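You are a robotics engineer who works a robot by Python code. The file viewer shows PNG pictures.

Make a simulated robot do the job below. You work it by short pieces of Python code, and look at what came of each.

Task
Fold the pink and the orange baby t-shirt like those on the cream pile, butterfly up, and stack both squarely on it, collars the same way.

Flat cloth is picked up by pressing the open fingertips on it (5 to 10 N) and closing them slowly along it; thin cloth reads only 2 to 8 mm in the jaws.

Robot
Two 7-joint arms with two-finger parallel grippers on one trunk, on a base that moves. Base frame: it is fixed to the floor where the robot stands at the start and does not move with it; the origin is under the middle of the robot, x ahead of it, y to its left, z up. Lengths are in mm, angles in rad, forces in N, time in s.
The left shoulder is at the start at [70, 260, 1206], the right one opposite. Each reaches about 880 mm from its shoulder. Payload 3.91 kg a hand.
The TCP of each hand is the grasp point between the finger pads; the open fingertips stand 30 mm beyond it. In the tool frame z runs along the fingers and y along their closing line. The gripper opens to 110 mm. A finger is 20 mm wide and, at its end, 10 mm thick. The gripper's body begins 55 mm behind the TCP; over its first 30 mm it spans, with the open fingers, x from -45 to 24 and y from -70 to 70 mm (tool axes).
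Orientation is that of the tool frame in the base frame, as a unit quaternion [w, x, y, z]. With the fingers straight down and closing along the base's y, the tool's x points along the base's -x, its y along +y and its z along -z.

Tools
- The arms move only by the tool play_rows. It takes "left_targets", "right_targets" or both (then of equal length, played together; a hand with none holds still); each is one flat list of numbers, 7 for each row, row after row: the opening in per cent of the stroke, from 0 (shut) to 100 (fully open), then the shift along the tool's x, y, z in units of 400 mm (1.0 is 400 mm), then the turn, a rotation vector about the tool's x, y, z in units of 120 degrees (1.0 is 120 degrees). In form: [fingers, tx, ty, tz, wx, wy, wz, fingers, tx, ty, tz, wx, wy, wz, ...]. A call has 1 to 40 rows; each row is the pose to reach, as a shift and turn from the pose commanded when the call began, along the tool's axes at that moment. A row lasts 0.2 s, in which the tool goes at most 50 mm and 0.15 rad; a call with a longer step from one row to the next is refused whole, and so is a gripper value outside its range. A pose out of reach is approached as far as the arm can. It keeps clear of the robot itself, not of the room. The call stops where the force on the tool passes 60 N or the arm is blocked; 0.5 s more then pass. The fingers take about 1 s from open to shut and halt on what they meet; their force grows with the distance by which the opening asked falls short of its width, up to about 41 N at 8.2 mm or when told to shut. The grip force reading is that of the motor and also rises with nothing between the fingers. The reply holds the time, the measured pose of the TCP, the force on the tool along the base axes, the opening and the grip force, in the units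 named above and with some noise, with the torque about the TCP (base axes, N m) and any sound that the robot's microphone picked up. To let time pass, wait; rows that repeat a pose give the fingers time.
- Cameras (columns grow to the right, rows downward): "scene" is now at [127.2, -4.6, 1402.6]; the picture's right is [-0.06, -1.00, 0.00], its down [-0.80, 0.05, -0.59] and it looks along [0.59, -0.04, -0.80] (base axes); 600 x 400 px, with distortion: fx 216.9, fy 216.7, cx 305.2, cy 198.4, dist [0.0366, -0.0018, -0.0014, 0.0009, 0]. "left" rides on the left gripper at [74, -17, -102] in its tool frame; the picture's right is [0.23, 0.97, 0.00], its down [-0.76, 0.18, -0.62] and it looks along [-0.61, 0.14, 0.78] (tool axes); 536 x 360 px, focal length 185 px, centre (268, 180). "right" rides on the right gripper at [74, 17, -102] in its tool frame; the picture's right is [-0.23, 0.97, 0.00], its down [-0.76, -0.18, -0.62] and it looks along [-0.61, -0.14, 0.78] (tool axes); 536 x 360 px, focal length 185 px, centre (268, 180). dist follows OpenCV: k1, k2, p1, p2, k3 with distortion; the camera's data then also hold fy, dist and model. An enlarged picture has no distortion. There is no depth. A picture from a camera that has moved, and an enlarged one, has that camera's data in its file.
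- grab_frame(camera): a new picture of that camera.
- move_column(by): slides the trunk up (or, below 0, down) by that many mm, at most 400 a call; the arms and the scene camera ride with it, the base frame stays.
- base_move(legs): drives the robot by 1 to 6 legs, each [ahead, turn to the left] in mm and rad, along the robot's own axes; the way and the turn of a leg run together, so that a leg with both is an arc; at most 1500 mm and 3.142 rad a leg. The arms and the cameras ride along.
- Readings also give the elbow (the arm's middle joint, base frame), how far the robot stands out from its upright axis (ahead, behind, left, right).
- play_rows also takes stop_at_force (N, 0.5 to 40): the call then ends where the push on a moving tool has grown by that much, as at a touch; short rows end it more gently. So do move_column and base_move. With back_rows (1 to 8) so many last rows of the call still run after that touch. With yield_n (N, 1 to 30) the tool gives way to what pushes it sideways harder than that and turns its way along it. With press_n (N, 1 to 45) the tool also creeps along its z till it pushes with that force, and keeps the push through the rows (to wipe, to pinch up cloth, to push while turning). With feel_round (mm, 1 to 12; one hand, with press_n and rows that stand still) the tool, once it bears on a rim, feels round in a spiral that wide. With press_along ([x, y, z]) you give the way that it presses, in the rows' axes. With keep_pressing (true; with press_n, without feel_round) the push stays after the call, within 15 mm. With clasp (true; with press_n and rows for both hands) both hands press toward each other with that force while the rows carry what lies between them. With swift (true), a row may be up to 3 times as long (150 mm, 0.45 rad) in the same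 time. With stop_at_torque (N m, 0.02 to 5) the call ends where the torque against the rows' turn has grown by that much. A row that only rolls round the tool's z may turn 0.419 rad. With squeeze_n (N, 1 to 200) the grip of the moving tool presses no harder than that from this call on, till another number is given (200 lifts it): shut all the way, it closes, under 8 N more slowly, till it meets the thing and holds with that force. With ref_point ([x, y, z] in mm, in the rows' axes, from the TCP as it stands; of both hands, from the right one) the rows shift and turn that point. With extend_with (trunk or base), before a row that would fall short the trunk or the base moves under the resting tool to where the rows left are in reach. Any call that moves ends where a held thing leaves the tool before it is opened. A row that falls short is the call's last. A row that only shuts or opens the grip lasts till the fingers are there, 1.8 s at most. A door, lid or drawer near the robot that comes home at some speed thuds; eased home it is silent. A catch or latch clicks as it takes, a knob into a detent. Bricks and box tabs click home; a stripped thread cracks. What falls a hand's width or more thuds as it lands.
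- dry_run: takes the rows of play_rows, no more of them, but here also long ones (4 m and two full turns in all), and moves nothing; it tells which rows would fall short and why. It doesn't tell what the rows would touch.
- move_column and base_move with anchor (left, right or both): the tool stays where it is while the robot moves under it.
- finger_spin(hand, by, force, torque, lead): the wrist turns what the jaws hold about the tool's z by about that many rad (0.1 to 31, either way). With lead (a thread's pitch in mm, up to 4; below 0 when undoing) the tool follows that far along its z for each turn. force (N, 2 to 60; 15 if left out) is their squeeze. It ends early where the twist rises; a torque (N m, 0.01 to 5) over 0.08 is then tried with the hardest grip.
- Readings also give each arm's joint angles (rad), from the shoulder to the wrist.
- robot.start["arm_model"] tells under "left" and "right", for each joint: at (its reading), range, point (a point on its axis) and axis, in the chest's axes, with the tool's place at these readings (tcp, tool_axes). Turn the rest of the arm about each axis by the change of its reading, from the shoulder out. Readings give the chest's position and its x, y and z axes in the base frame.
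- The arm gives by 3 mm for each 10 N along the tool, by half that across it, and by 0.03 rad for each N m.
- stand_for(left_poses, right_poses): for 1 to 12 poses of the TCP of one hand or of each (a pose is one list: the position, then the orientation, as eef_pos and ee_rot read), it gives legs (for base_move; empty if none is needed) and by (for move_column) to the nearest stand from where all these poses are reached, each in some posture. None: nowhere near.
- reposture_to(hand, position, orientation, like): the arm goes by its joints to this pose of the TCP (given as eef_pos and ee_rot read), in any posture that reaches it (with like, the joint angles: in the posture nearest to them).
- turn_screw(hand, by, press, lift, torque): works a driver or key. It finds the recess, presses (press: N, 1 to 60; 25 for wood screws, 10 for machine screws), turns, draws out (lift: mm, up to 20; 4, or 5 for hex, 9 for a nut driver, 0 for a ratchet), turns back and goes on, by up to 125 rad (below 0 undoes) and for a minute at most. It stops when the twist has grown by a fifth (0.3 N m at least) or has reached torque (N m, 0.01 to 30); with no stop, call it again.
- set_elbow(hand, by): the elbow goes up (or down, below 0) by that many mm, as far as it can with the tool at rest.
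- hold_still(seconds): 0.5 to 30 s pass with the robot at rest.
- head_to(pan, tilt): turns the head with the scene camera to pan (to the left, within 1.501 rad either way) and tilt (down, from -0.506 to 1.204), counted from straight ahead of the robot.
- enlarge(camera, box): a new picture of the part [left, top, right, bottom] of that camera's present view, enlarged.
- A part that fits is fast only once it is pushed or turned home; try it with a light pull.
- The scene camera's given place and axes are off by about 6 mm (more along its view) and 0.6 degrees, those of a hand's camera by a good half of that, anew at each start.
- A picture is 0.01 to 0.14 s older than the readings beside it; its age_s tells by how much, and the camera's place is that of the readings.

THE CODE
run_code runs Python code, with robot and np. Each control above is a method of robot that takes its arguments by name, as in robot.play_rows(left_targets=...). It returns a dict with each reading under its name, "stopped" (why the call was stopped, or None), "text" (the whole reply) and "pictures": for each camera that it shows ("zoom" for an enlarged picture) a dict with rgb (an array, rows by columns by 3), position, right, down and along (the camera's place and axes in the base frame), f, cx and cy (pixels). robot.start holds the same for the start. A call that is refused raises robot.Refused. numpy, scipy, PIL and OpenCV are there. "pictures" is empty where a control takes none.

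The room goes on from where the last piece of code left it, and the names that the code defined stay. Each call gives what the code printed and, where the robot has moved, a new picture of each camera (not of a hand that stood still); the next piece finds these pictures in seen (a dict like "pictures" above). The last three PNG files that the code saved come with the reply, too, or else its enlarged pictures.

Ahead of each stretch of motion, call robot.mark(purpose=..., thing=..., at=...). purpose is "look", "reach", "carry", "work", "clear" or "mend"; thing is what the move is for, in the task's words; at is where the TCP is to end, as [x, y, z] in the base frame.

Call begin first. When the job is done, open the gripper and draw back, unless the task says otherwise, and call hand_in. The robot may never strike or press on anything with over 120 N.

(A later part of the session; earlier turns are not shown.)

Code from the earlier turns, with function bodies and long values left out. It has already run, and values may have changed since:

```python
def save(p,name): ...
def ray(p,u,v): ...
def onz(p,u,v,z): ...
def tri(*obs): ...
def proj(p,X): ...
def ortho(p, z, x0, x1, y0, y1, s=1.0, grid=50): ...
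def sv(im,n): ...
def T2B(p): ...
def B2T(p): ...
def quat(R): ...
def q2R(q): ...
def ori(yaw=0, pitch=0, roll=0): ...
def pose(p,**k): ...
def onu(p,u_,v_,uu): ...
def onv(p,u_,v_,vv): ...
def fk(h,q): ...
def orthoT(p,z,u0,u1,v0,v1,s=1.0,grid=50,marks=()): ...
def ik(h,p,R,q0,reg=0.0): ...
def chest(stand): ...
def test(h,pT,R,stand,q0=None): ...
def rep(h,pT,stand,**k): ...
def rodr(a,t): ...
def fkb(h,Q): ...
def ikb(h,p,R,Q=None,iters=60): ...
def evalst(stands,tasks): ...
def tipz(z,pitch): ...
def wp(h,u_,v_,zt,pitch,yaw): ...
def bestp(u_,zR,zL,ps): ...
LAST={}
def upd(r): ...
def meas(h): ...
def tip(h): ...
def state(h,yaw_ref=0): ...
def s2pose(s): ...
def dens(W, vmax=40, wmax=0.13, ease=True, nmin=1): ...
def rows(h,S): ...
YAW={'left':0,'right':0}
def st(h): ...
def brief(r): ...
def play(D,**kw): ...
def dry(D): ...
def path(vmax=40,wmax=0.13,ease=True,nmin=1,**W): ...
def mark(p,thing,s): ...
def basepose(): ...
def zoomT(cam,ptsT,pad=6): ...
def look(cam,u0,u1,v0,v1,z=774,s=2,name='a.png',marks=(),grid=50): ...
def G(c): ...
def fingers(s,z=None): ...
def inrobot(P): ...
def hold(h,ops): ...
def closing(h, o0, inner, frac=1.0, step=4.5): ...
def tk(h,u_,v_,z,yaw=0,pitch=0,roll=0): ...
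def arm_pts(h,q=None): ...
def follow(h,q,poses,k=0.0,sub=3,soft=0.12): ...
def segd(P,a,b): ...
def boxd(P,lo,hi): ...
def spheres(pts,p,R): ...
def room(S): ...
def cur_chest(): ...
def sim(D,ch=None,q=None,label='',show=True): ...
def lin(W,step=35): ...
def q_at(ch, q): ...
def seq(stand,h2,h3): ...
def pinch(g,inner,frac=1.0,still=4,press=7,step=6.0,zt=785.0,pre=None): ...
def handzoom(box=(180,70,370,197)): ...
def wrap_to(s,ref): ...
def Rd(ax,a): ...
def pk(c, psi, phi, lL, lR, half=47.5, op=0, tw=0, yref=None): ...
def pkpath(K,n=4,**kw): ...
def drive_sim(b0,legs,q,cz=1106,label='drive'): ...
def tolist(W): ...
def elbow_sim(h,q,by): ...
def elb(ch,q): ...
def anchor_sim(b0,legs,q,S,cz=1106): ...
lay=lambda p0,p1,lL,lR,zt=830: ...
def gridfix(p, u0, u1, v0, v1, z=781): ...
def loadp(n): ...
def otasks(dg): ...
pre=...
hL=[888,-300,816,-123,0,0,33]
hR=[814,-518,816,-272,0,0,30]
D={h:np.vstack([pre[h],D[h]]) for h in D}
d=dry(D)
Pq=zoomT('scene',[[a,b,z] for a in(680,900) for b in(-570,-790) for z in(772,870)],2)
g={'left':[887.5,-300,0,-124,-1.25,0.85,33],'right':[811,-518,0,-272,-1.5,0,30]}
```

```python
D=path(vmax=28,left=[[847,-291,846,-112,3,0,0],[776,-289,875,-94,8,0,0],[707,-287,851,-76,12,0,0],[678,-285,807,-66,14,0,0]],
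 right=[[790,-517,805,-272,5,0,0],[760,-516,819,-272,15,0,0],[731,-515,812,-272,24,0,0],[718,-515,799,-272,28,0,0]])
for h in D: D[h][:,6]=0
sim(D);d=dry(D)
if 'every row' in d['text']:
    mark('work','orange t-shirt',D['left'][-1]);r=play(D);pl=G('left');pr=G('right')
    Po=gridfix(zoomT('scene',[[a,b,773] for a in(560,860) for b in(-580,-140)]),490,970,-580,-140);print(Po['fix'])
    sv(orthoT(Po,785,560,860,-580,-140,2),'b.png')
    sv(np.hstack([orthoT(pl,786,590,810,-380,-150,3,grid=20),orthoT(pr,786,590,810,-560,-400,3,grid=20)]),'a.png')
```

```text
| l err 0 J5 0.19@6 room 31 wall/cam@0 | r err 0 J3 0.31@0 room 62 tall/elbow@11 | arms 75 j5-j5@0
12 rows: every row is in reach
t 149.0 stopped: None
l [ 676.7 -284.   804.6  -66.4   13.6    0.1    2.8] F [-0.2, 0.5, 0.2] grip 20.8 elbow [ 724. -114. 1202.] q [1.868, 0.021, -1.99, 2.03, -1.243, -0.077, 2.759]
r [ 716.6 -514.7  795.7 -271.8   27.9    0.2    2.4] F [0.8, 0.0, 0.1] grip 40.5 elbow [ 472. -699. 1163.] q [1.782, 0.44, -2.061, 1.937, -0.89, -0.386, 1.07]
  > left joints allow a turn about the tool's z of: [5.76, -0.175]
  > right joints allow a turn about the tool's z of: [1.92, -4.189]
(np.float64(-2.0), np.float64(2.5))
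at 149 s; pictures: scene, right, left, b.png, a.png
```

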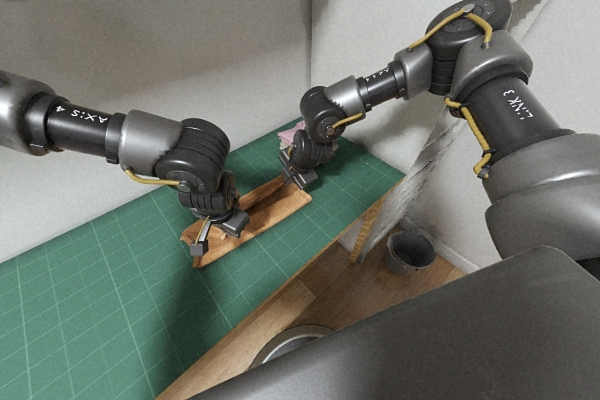

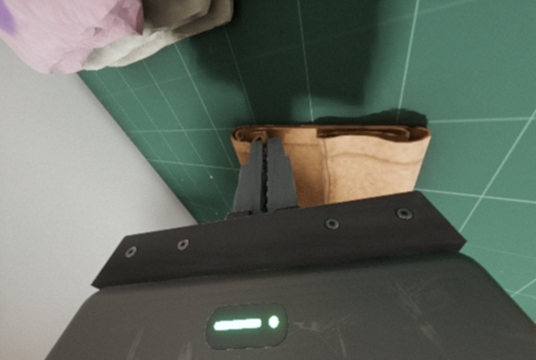

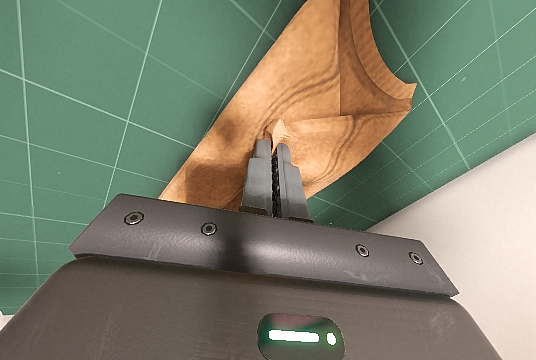

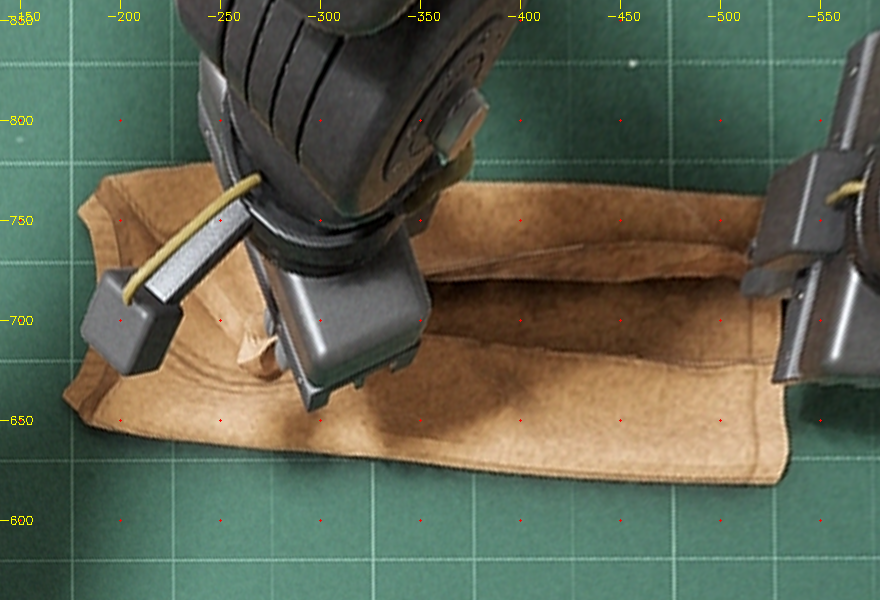

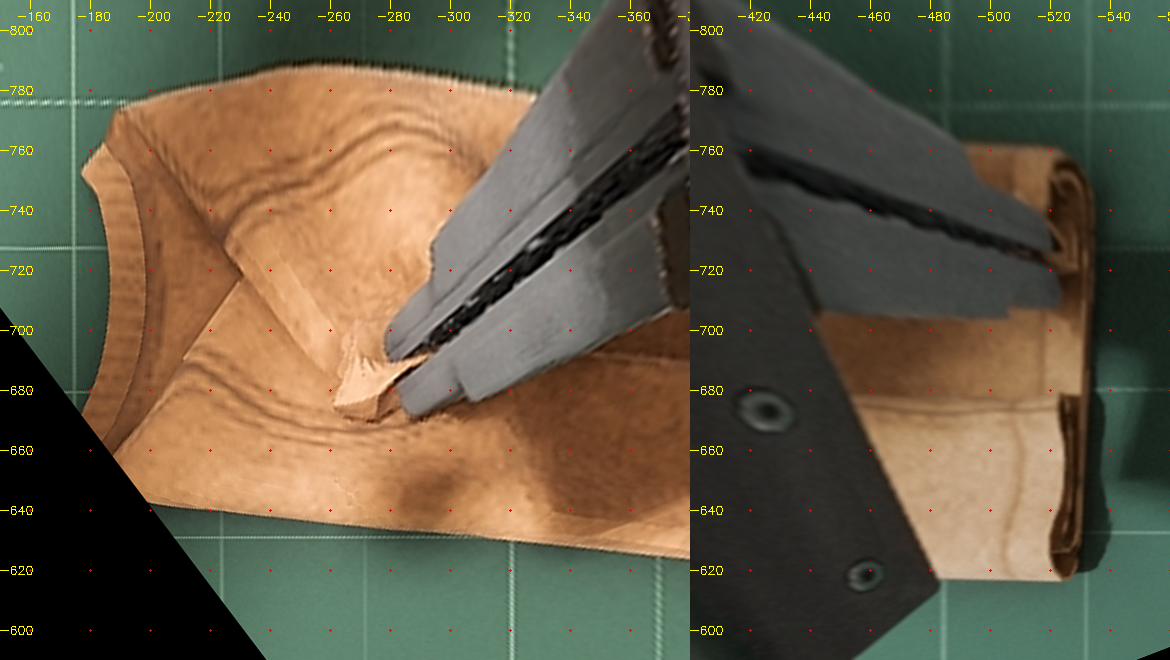

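```python
pre={'left':[[682,-284,803,-66,14,0,0],[682,-284,803,-66,14,0,10],[678,-286,805,-66,14,0,22],[671,-290,812,-66,13,0,30],[666,-293,828,-70,11,0,34],[668,-295,845,-78,8,0,37]],
'right':[[717,-515,797,-272,28,0,0],[716,-515,798,-272,28,0,10],[711,-515,802,-272,28,0,22],[703,-515,810,-272,27,0,30],[693,-512,826,-276,25,0,34],[683,-505,845,-283,22,0,37]]}
D={h:np.array(pre[h],float) for h in pre}
q=sim(D);mark('clear','orange t-shirt',D['left'][-1]);r=play(D)
q={h:LAST[h+'_joint angles'] for h in('left','right')};drive_sim(basepose(),[[0,np.radians(-14)]],q)
Po=gridfix(zoomT('scene',[[a,b,773] for a in(560,860) for b in(-580,-140)]),490,970,-580,-140);sv(orthoT(Po,785,560,860,-580,-140,2),'b.png')
bp=basepose()
for h2,h3 in ((-36,-15),(-33,-15),(-38,-20),(-33,-33)):
    print(h2,h3);pl_,pr_=-5,12
    ch=chest((bp[0]+3,bp[1]-2,h2,1106));q={h:LAST[h+'_joint angles'] for h in('left','right')};s=q_at(ch,q);s['right']=wrap_to(s['right'],-290)
    L=[s['left'],[740,-520,815,-182,pl_,0,0],[740,-520,783,-182,pl_,2,0],[740,-505,783,-182,pl_,2,0],[741,-475,850,-182,pl_,0,0],[746,-365,890,-182,pl_,0,0]]
    R=[s['right'],[640,-517,815,-360,pr_,0,0],[640,-517,783,-360,pr_,2,0],[640,-502,783,-360,pr_,2,0],[641,-472,850,-356,pr_,0,0],[648,-362,890,-348,pr_,0,0]]
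    q=sim(lin({'left':L,'right':R}),ch,q,'half1')
    q,ch,_=anchor_sim((bp[0],bp[1],h2),[[0,np.radians(h3-h2)]],q,{'left':L[-1],'right':R[-1]})
    L=[L[-1],[752,-270,860,-182,pl_,0,0],[755,-228,805,-182,pl_,0,0]];R=[R[-1],[655,-267,860,-344,pr_,0,0],[659,-225,805,-344,pr_,0,0]]
    q=sim(lin({'left':L,'right':R}),ch,q,'half2')
```

```text
| l err 0 J7 0.22@3 room 75 shelf/elbow@5 | r err 0 J5 0.43@5 room 58 tall/elbow@3 | arms 104 j6-j6@5
t 151.0 stopped: None
l [ 668.2 -295.3  844.6  -77.6    8.2    0.1   36.8] F [0.0, 0.4, -0.2] grip 0.0 elbow [ 720. -101. 1232.] q [1.944, 0.054, -1.929, 1.993, -1.211, 0.101, 2.503]
r [ 683.3 -505.3  844.6 -283.2   22.    -0.1   37.2] F [0.5, -0.3, 0.5] grip 0.0 elbow [ 465. -691. 1210.] q [1.913, 0.429, -2.014, 2.033, -1.028, -0.208, 1.41]
  > left joints allow a turn about the tool's z of: [5.585, -0.524]
  > right joints allow a turn about the tool's z of: [1.571, -4.538]
drive -> [ 229. -175.  -36.] (59, 'right tall/elbow', -25)
-36 -15
half1 | l err 0 J3 0.15@10 room 47 shelf/elbow@18 | r err 0 J2 0.24@18 room 80 table/body@11 | arms 16 j5-j5@10
anchor err 0
half2 | l err 0 J2 0.25@0 room 71 shelf/elbow@2 | r err 0 J7 0.01@0 room 101 table/body@4 | arms 20 j5-j5@0
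-33 -15
half1 | l err 0 J2 0.09@10 room 51 shelf/elbow@18 | r err 0 J7 0.27@18 room 73 tall/elbow@3 | arms 10 j5-j5@10
anchor err 0
half2 | l err 0 J2 0.25@0 room 73 shelf/elbow@2 | r err 0 J7 0.01@0 room 101 table/body@4 | arms 21 j5-j5@0
-38 -20
half1 | l err 0 J3 0.18@9 room 46 shelf/elbow@17 | r err 0 J2 0.20@17 room 80 table/body@10 | arms 20 j5-j5@9
anchor err 0
half2 | l err 0 J3 0.34@4 room 63 shelf/elbow@1 | r err 0 J7 0.02@1 room 101 table/body@4 | arms 27 j5-j5@0
-33 -33
half1 | l err 0 J2 0.09@10 room 51 shelf/elbow@18 | r err 0 J7 0.27@18 room 73 tall/elbow@3 | arms 10 j5-j5@10
anchor err 0
half2 | l err 0 J3 0.31@4 room 53 shelf/elbow@0 | r err 46 J2 0.01@3 room 111 table/body@4 | arms 23 body-body@4
at 151 s; pictures: scene, right, left, b.png
```

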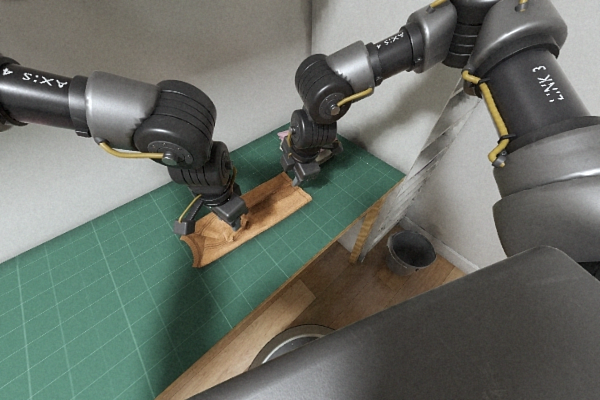

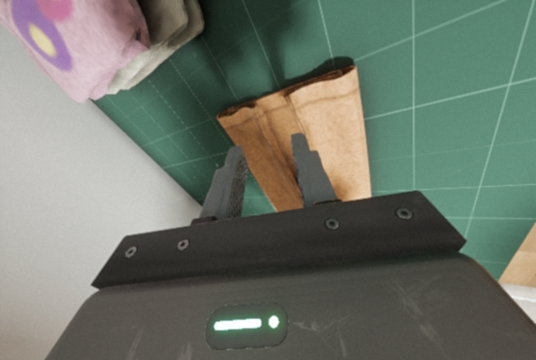

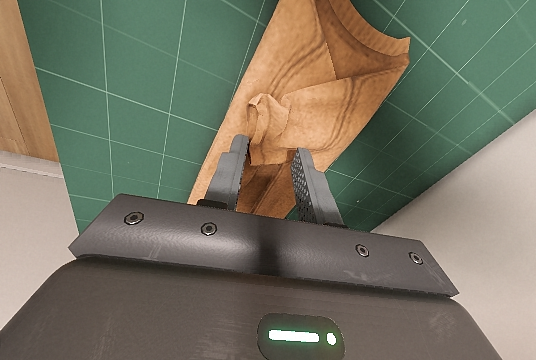

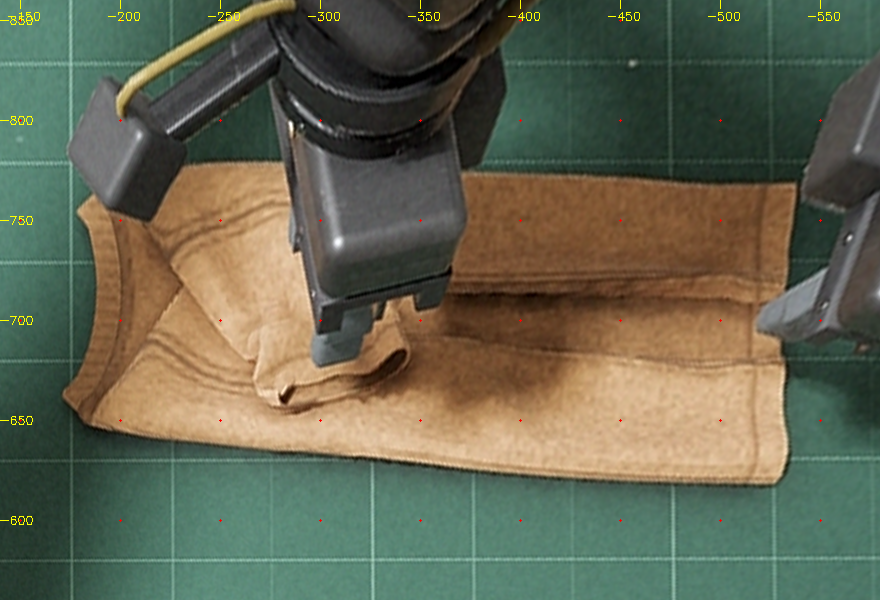

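```python
zl=robot.enlarge(camera='left',box=[215,60,365,190])['pictures']['zoom'];save(zl,'a.png')
zs=zoomT('scene',[[a,b,z] for a in(620,720) for b in(-240,-360) for z in(772,810)],2);save(zs,'b.png')
sv(orthoT(zl,800,610,740,-370,-230,5,grid=10),'c.png')
```

```text
at 151 s; pictures: a.png, b.png, c.png
```

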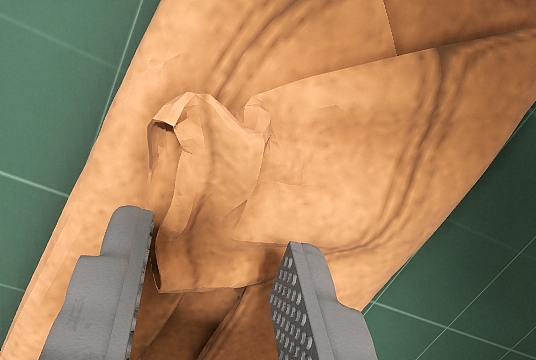

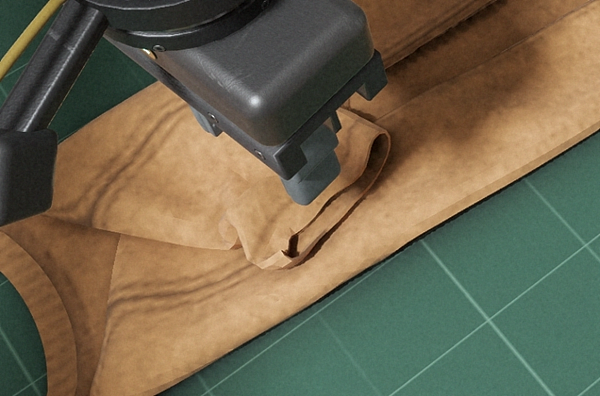

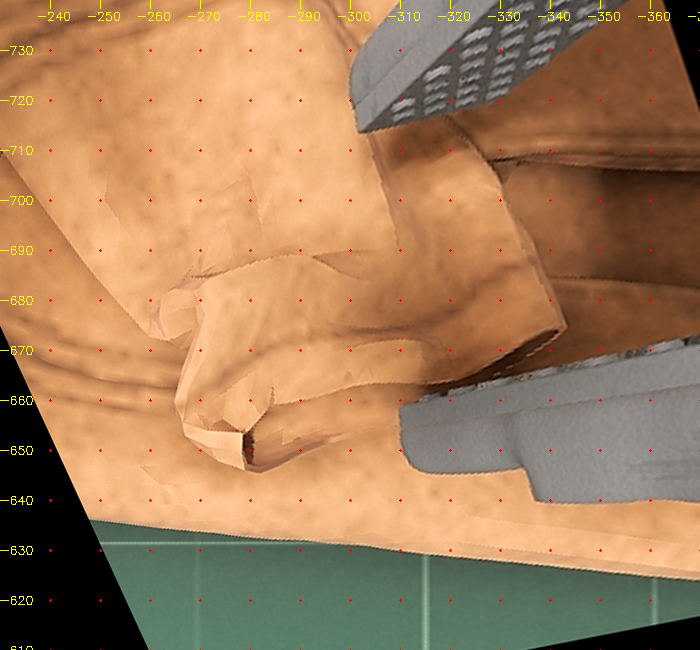

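```python
mark('reach','orange t-shirt hem',[742,-520,816])
r=upd(robot.base_move(legs=[[0,np.radians(-15)]]));YAW['left']-=15;YAW['right']-=15;brief(r);print(basepose())
hL=[744,-522,816,-182,-5,0,37];hR=[640,-519,816,-360,12,0,37]
D=path(left=[[700,-455,842,-140,0,0,37],hL],right=[[600,-565,842,-335,14,0,37],hR],wmax=0.14)
sim(D);d=dry(D)
if 'every row' in d['text']:
    r=play(D);pl=G('left');pr=G('right')
    sv(np.hstack([orthoT(pl,785,600,790,-580,-460,4,grid=20,marks=fingers(hL)),orthoT(pr,785,600,790,-580,-460,4,grid=20,marks=fingers(hR))]),'a.png')
```

```text
t 152.7 stopped: None
l [ 624.3 -401.4  845.1  -92.3    7.9   -2.    36.8] F [-0.1, 0.3, 0.1] grip 0.1 elbow [ 724. -225. 1232.] q [1.946, 0.056, -1.929, 1.993, -1.211, 0.101, 2.499]
r [ 585.5 -609.   844.4 -298.8   21.2   -5.9   37.2] F [0.5, 0.0, 0.0] grip 0.1 elbow [ 327. -734. 1209.] q [1.911, 0.431, -2.014, 2.033, -1.028, -0.208, 1.407]
[ 231.58 -175.88  -36.5 ]
 | l err 0 J3 0.18@12 room 80 bracket/elbow@2 | r err 0 J5 0.37@10 room 89 tall/elbow@7 | arms 23 j5-j5@12
13 rows: every row is in reach
t 155.7 stopped: None
l [ 744.2 -521.8  815.4 -182.1   -5.2   -0.3   36.8] F [0.2, -0.4, 0.2] grip 0.0 elbow [ 686. -288. 1174.] q [1.819, -0.154, -2.278, 0.969, -1.018, 0.696, 0.246]
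r [ 639.9 -518.2  815.9 -359.9   11.9    0.    37.2] F [0.5, -0.3, 0.4] grip 0.1 elbow [ 414. -671. 1171.] q [1.777, 0.159, -1.878, 1.733, -1.145, -0.012, 2.51]
  > left joints allow a turn about the tool's z of: [3.491, -3.142]
  > right joints allow a turn about the tool's z of: [0.524, -5.76]
at 156 s; pictures: scene, right, left, a.png
```

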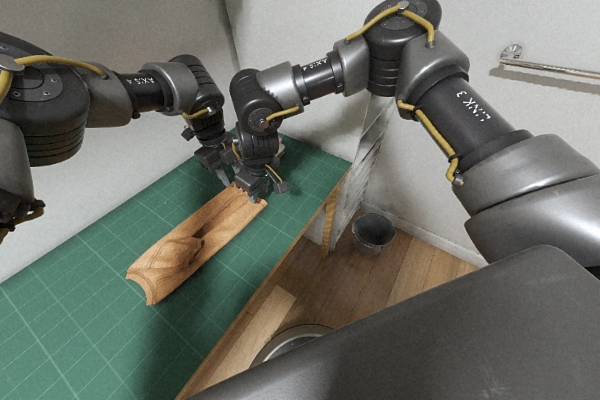

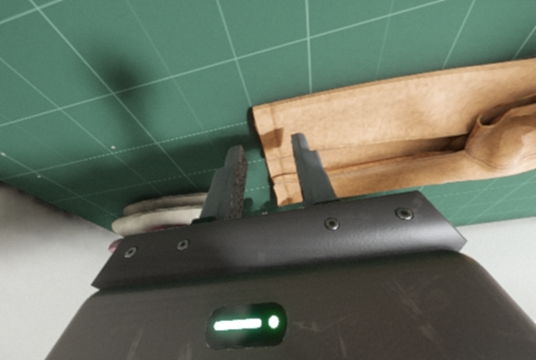

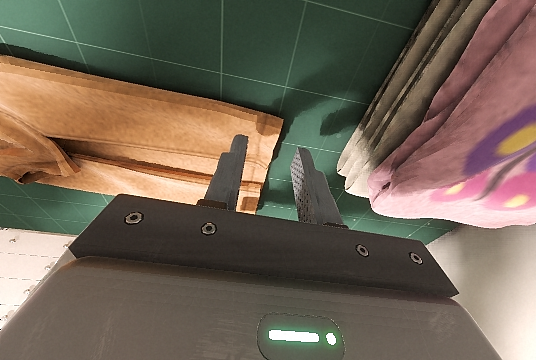

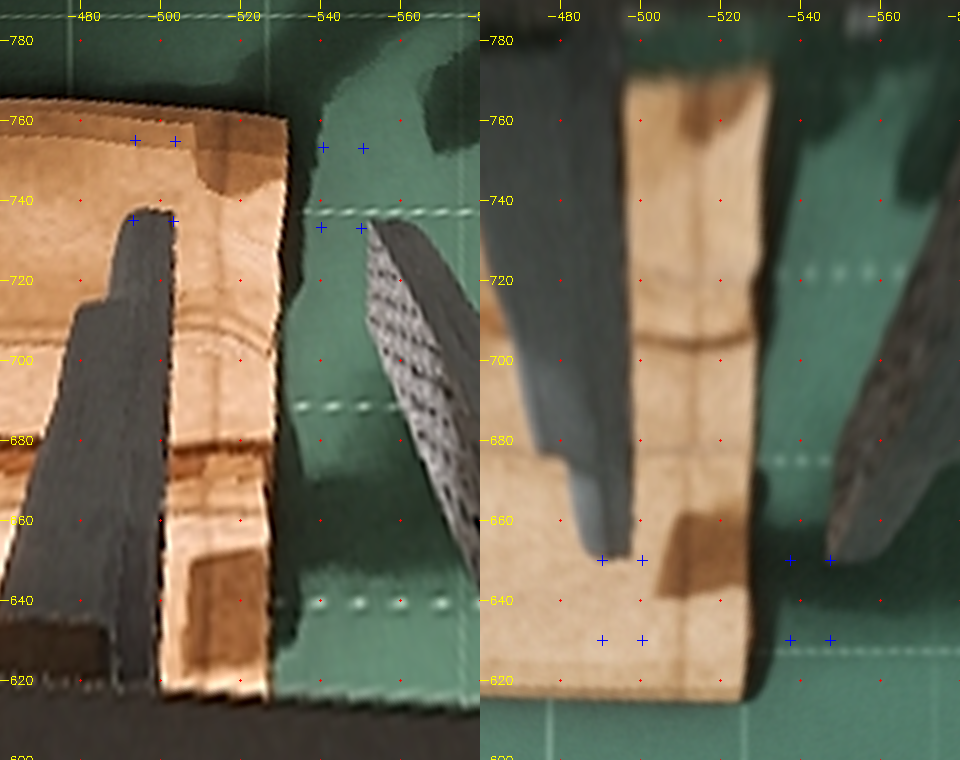

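```python
g={'left':[742,-518,0,-182,-5,2.5,34],'right':[639,-514,0,-361,12,2.5,34]}
mark('reach','orange t-shirt hem',[742,-518,783])
r=pinch(g,{'left':[0,1,0],'right':[0,1,0]},zt=788,pre={'left':[[742.5,-519,808,-182,-5,1.5,34]],'right':[[639,-515,808,-361,12,1.5,34]]})
handzoom()
if min(LAST['left_opening'],LAST['right_opening'])>1.8:
    D=path(vmax=30,left=[[743,-487,835,-182,-5,0,0],[746,-434,878,-182,-5,0,0],[750,-362,894,-182,-5,0,0]],right=[[640,-483,835,-358,12,0,0],[643,-430,878,-352,12,0,0],[647,-358,894,-346,12,0,0]])
    for h in D: D[h][:,6]=0
    sim(D);d=dry(D)
    if 'every row' in d['text']:
        mark('work','orange t-shirt',D['left'][-1]);r=play(D)
        save(zoomT('scene',[[a,b,z] for a in(600,800) for b in(-460,-160) for z in(772,900)],2),'b.png')
```

```text
| l err 0 J2 0.20@2 room 86 table/body@2 | r err 0 J5 0.34@0 room 85 table/body@2 | arms 18 j5-j5@2
t 157.0 stopped: None
l [ 741.6 -518.1  788.4 -182.    -4.7    2.8   33.8] F [0.5, -0.5, 0.8] grip 0.1 elbow [ 675. -303. 1148.] q [1.751, -0.204, -2.297, 0.871, -1.084, 0.698, 0.185]
r [ 639.4 -514.7  787.8 -361.1   12.1    2.4   34.2] F [0.5, -0.1, 0.4] grip 0.1 elbow [ 412. -678. 1146.] q [1.709, 0.175, -1.887, 1.716, -1.101, -0.045, 2.496]
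  > left joints allow a turn about the tool's z of: [3.491, -3.142]
  > right joints allow a turn about the tool's z of: [0.524, -5.76]
t 164.2 stopped: None
l [ 741.2 -503.8  783.7 -181.9   -4.5    2.3    4.4] F [1.1, -3.0, 7.6] grip 9.0 elbow [ 692. -287. 1152.] q [1.754, -0.141, -2.243, 0.979, -1.082, 0.613, 0.215]
r [ 640.8 -500.8  785.2 -361.2   12.5    2.4    4. ] F [1.4, -3.2, 7.1] grip 7.7 elbow [ 420. -671. 1142.] q [1.698, 0.15, -1.878, 1.719, -1.107, -0.068, 2.525]
  > left joints allow a turn about the tool's z of: [3.491, -2.967]
  > right joints allow a turn about the tool's z of: [0.524, -5.76]
 | l err 0 J2 0.29@0 room 62 shelf/elbow@8 | r err 0 J2 0.23@8 room 94 table/body@0 | arms 23 j5-j5@0
9 rows: every row is in reach
t 166.5 stopped: None
l [ 751.6 -361.3  891.6 -181.9   -5.3    0.4    4.2] F [0.0, -0.2, 0.1] grip 8.1 elbow [ 772. -127. 1247.] q [2.014, 0.339, -2.04, 1.682, -1.183, 0.468, 0.356]
r [ 647.4 -356.1  890.7 -345.7   11.7   -0.     3.6] F [0.7, 0.1, 0.2] grip 5.9 elbow [ 467. -555. 1228.] q [1.93, -0.173, -1.717, 1.726, -1.248, 0.12, 2.615]
  > left joints allow a turn about the tool's z of: [3.491, -2.618]
  > right joints allow a turn about the tool's z of: [0.349, -4.189]
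at 167 s; pictures: scene, right, left, h.png, b.png
```

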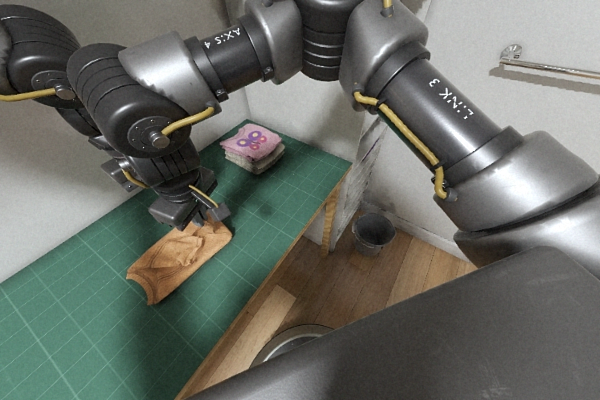

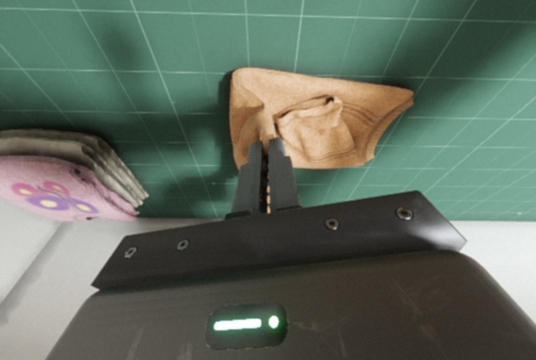

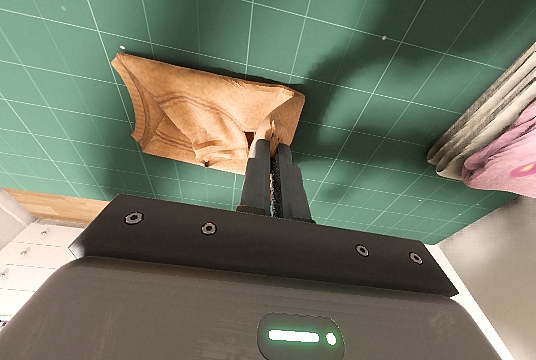

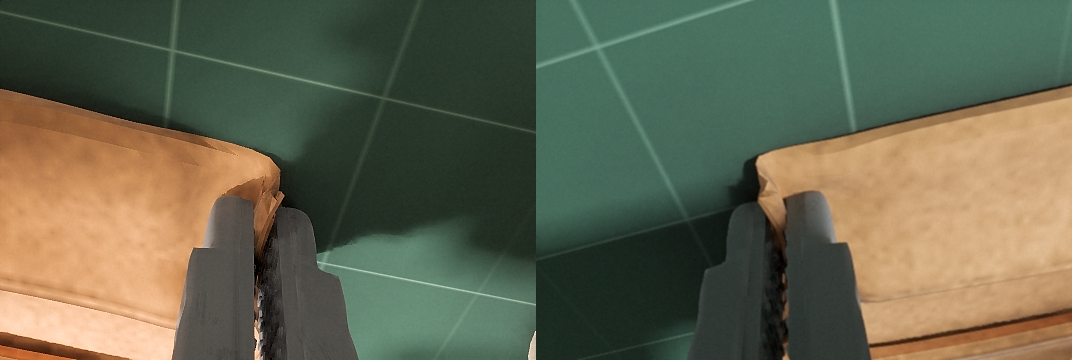

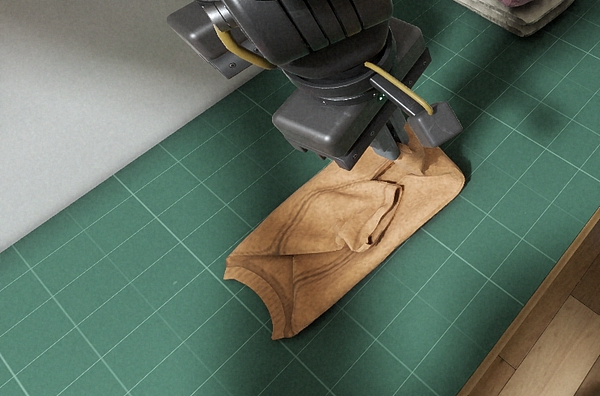

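```python
Pk1=zoomT('scene',[[a,b,z] for a in(660,920) for b in(-560,-800) for z in(772,870)],2);save(Pk1,'c.png')
mark('work','orange t-shirt',[759,-204,808])
r=upd(robot.base_move(legs=[[0,np.radians(17.5)]],anchor='both'));brief(r);print(basepose())
Pk2=zoomT('scene',[[a,b,z] for a in(660,920) for b in(-560,-800) for z in(772,870)],2)
D=path(vmax=28,left=[[755,-275,868,-182,-5,2,0],[758,-226,832,-182,-5,2,0],[759,-208,809,-182,-5,2,0]],right=[[652,-271,868,-342,12,2,0],[655,-221,832,-342,12,2,0],[657,-203,809,-342,12,2,0]])
for h in D: D[h][:,6]=0
sim(D);d=dry(D)
if 'every row' in d['text']:
    r=play(D)
    pl=G('left');pr=G('right')
    sv(np.hstack([orthoT(pl,790,600,810,-390,-150,3,grid=20),orthoT(pr,790,600,810,-390,-150,3,grid=20)]),'a.png')
```

```text
t 169.9 stopped: None
l [ 750.6 -364.3  891.2 -182.2   -5.6    0.5    4.2] F [0.3, -0.1, 0.4] grip 8.4 elbow [ 684. -139. 1237.] q [1.979, -0.131, -2.086, 1.23, -1.154, 0.665, 0.103]
r [ 646.4 -359.1  890.  -346.4   11.8   -0.2    3.6] F [0.7, 0.0, 0.4] grip 6.5 elbow [ 541. -583. 1231.] q [1.927, 0.143, -1.731, 2.061, -1.314, 0.054, 2.92]
[ 227.07 -179.05  -19.36]
 | l err 0 J2 0.30@0 room 75 shelf/elbow@2 | r err 0 J7 0.04@5 room 106 table/body@8 | arms 30 j5-j5@0
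9 rows: every row is in reach
t 172.1 stopped: None
l [ 758.7 -207.5  808.9 -181.8   -4.9    2.     4.2] F [0.4, -0.2, 0.5] grip 7.9 elbow [ 745.   -1. 1202.] q [1.883, 0.264, -2.105, 1.721, -1.101, 0.323, 0.161]
r [ 656.7 -202.4  809.4 -342.    11.8    1.9    3.8] F [0.7, 0.0, 0.5] grip 6.5 elbow [ 583. -433. 1177.] q [1.805, -0.279, -1.833, 1.756, -1.204, -0.049, 2.96]
  > left joints allow a turn about the tool's z of: [3.316, -2.967]
  > right joints allow a turn about the tool's z of: [0.0, -2.793]
at 172 s; pictures: scene, right, left, c.png, a.png
```

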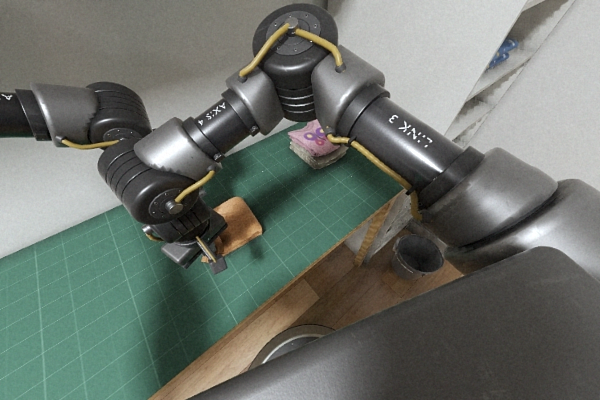

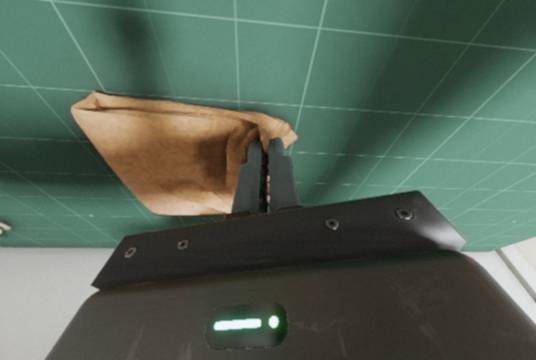

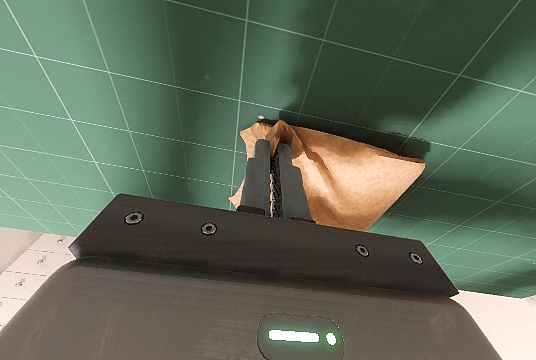

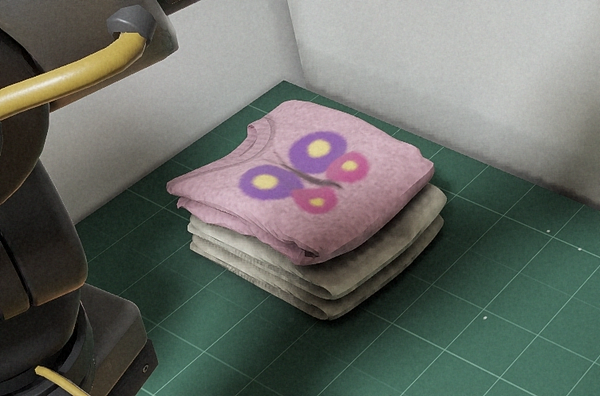

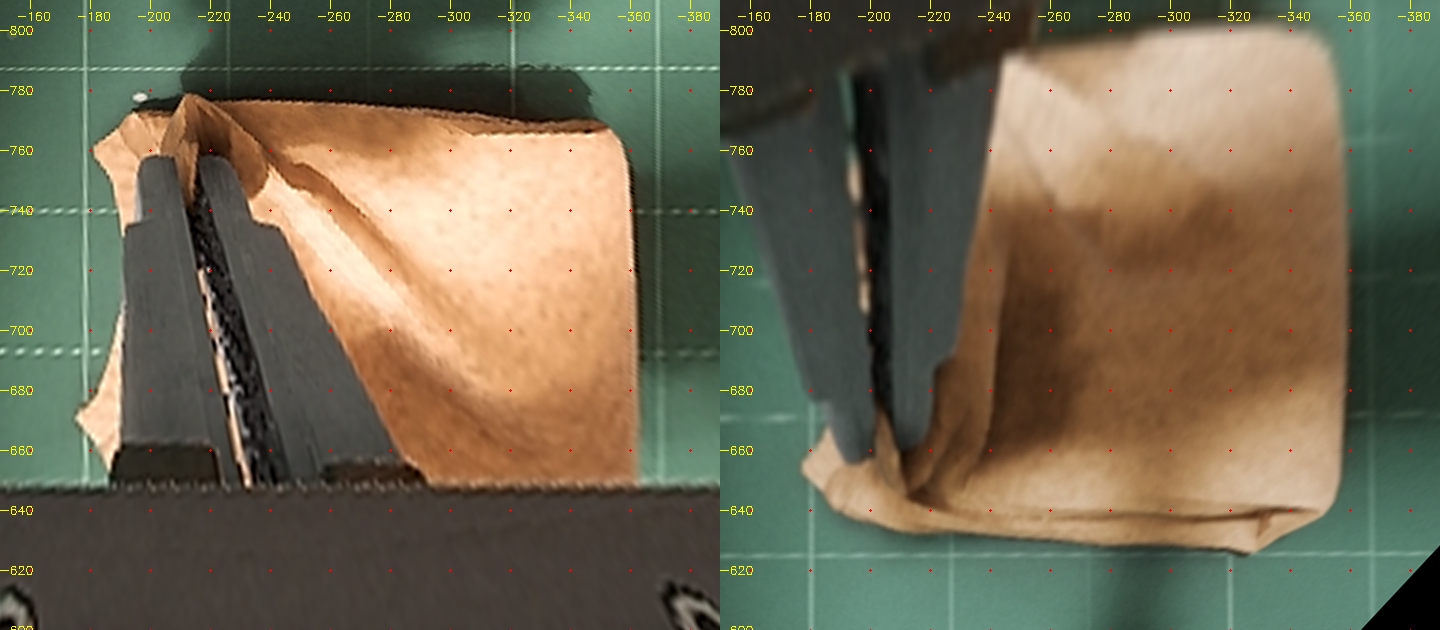

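```python
pre={'left':[[759,-203,805,-182,-5,2,0],[759,-202,805,-182,-5,2,11],[759,-197,807,-182,-5,2,23],[759,-192,816,-182,-5,2,33],[759,-192,836,-182,-5,2,40]],
'right':[[657,-198,805,-342,12,2,0],[657,-197,805,-342,12,2,11],[657,-192,807,-342,12,2,23],[657,-187,816,-342,12,2,33],[657,-187,836,-342,12,2,40]]}
hL=[749,-343,836,-182,-8,0,42];hR=[653,-340,836,-346,9,0,42]
D=dens({'left':[pre['left'][-1],[755,-250,850,-182,-6,0,42],hL],'right':[pre['right'][-1],[655,-247,850,-342,11,0,42],hR]},vmax=40)
D={h:np.vstack([pre[h],D[h]]) for h in D}
sim(D);d=dry(D)
if 'every row' in d['text']:
    mark('clear','orange t-shirt',D['left'][4]);r=play(D)
    pl=G('left');pr=G('right')
    sv(np.hstack([orthoT(pl,791,600,810,-390,-150,3,grid=20,marks=fingers(hL)),orthoT(pr,791,600,810,-390,-150,3,grid=20,marks=fingers(hR))]),'a.png')
    save(zoomT('scene',[[a,b,z] for a in(600,800) for b in(-390,-150) for z in(772,830)],2),'b.png')
    save(Pk2,'c.png')
```

```text
| l err 0 J2 0.34@10 room 90 shelf/elbow@6 | r err 0 J7 0.05@4 room 102 table/body@1 | arms 21 j5-j5@10
11 rows: every row is in reach
t 175.0 stopped: None
l [ 748.7 -343.6  836.2 -182.1   -8.     0.    40.4] F [0.3, -0.5, 0.5] grip 0.1 elbow [ 709. -119. 1200.] q [1.869, -0.059, -2.072, 1.295, -1.122, 0.562, 0.11]
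r [ 652.5 -340.6  835.  -345.8    9.    -0.    42.8] F [0.6, 0.3, 0.5] grip 0.2 elbow [ 558. -556. 1208.] q [1.874, 0.058, -1.876, 1.97, -1.19, 0.014, 2.89]
  > left joints allow a turn about the tool's z of: [3.491, -2.967]
  > right joints allow a turn about the tool's z of: [0.175, -5.934]
at 175 s; pictures: scene, right, left, a.png, b.png, c.png
```

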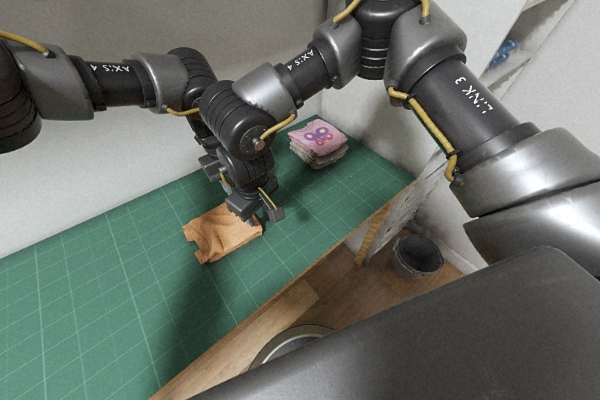

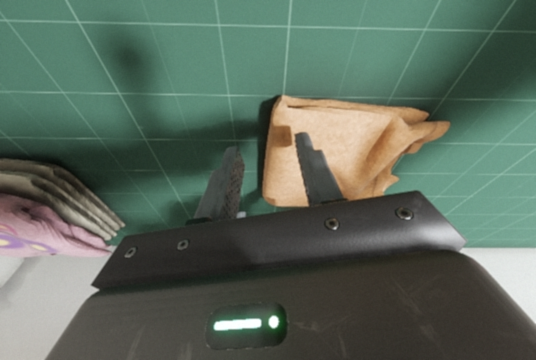

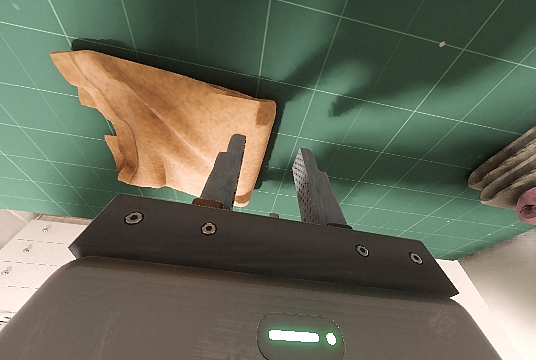

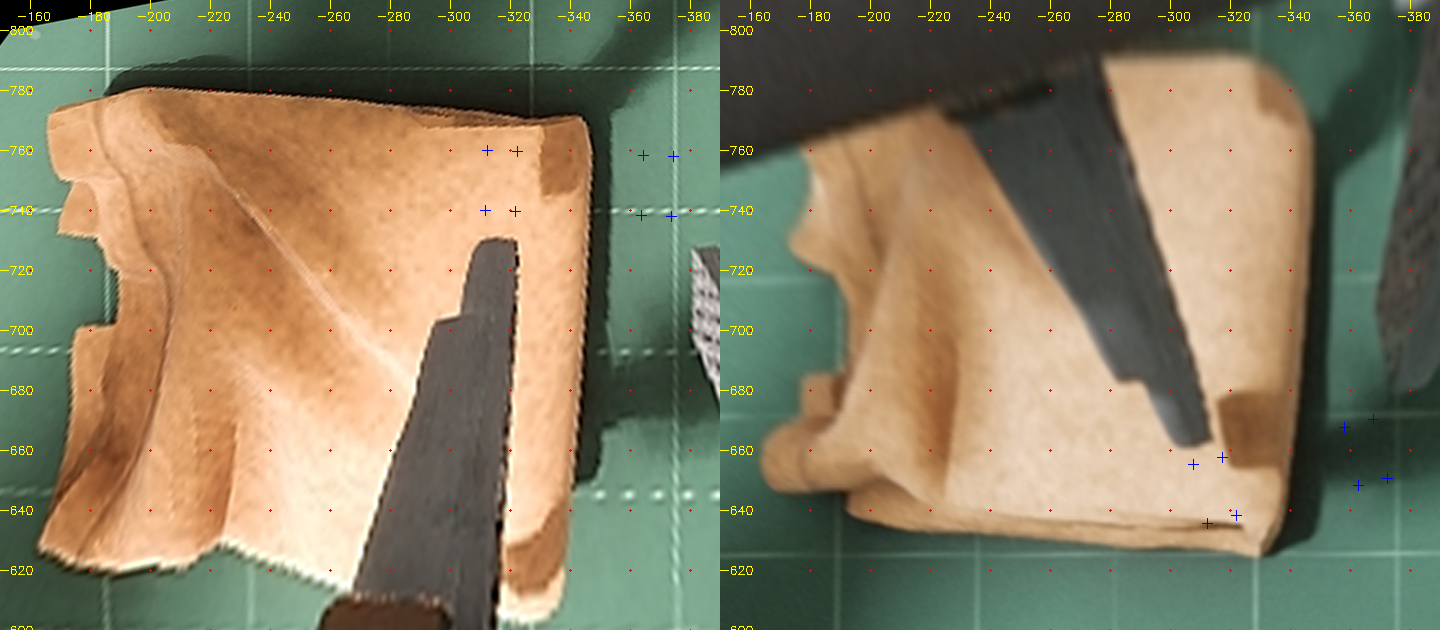

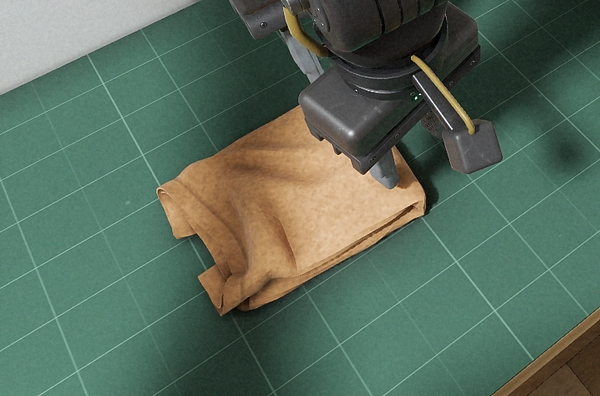

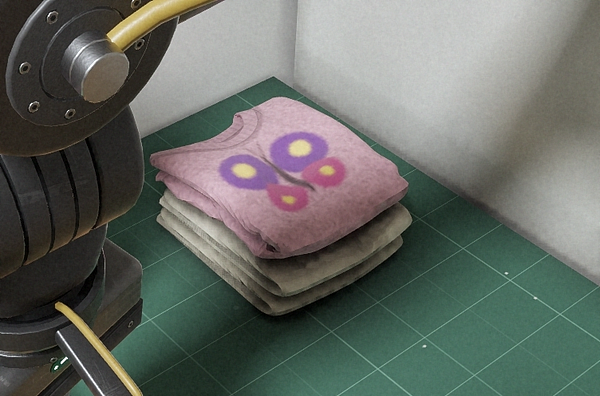

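```python
F=[gridfix(p,660,960,-820,-550) for p in(Pk1,Pk2,Pq)];print([f['fix'] for f in F],[B2T(f['position']).round() for f in F])
HL=loadp('235_left');HR=loadp('236_right')
feat={'spot R':[(319,149),(299,148),(305,148),(317,95),(227,110)],'spot L':[(264,182),(245,171),(244,174),(299,121),None],'pink R':[(349,167),(326,171),(335,171),(306,99),(247,116)],'pink L':[(316,202),(289,200),(294,204),(287,127),(254,144)],
'shoulder L':[(167,186),(151,157),None,(353,53),None],'fold L':[(303,264),(270,256),(268,268),(276,79),None],'fold R':[(433,168),(407,187),(424,186),None,(264,66)],'shoulder R':[(292,100),(280,98),(285,94),None,(199,84)]}
feat['spot R'][3],feat['spot L'][3]=(299,121),(317,95);feat['pink R'][3],feat['pink L'][3]=(287,127),(292,108)
for k,v in feat.items():
    ob=[(f,*a) for f,a in zip(F+[HL,HR],v) if a is not None];X,e=tri(*ob);print(k,B2T(X).round(),np.round(e,1))
sv(np.hstack([orthoT(F[0],848,670,930,-790,-560,2.5,grid=20),orthoT(F[1],848,670,930,-790,-560,2.5,grid=20)]),'a.png')
```

```text
[(np.float64(-1.0), np.float64(0.0)), (np.float64(-1.0), np.float64(-2.5)), (np.float64(-1.0), np.float64(-1.5))] [array([ 315., -270., 1310.]), array([ 339., -238., 1311.]), array([ 336., -244., 1310.])]
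spot R [ 808. -701.  843.] [0.8 2.  0.7 3.3 0.6]
spot L [ 800. -634.  858.] [0.3 0.5 0.1 0.4]
pink R [ 766. -690.  849.] [0.9 1.3 1.4 1.7 4.9]
pink L [ 763. -648.  847.] [0.8 1.5 1.1 3.  0.8]
shoulder L [ 891. -610.  831.] [0.3 0.8 1. ]
fold L [ 719. -587.  852.] [0.9 2.6 1.9 0.7]
fold R [ 725. -742.  833.] [0.9 1.1 1.2 2.4]
shoulder R [ 886. -750.  830.] [1.3 1.8 1.4 1.1]
at 175 s; pictures: a.png
```

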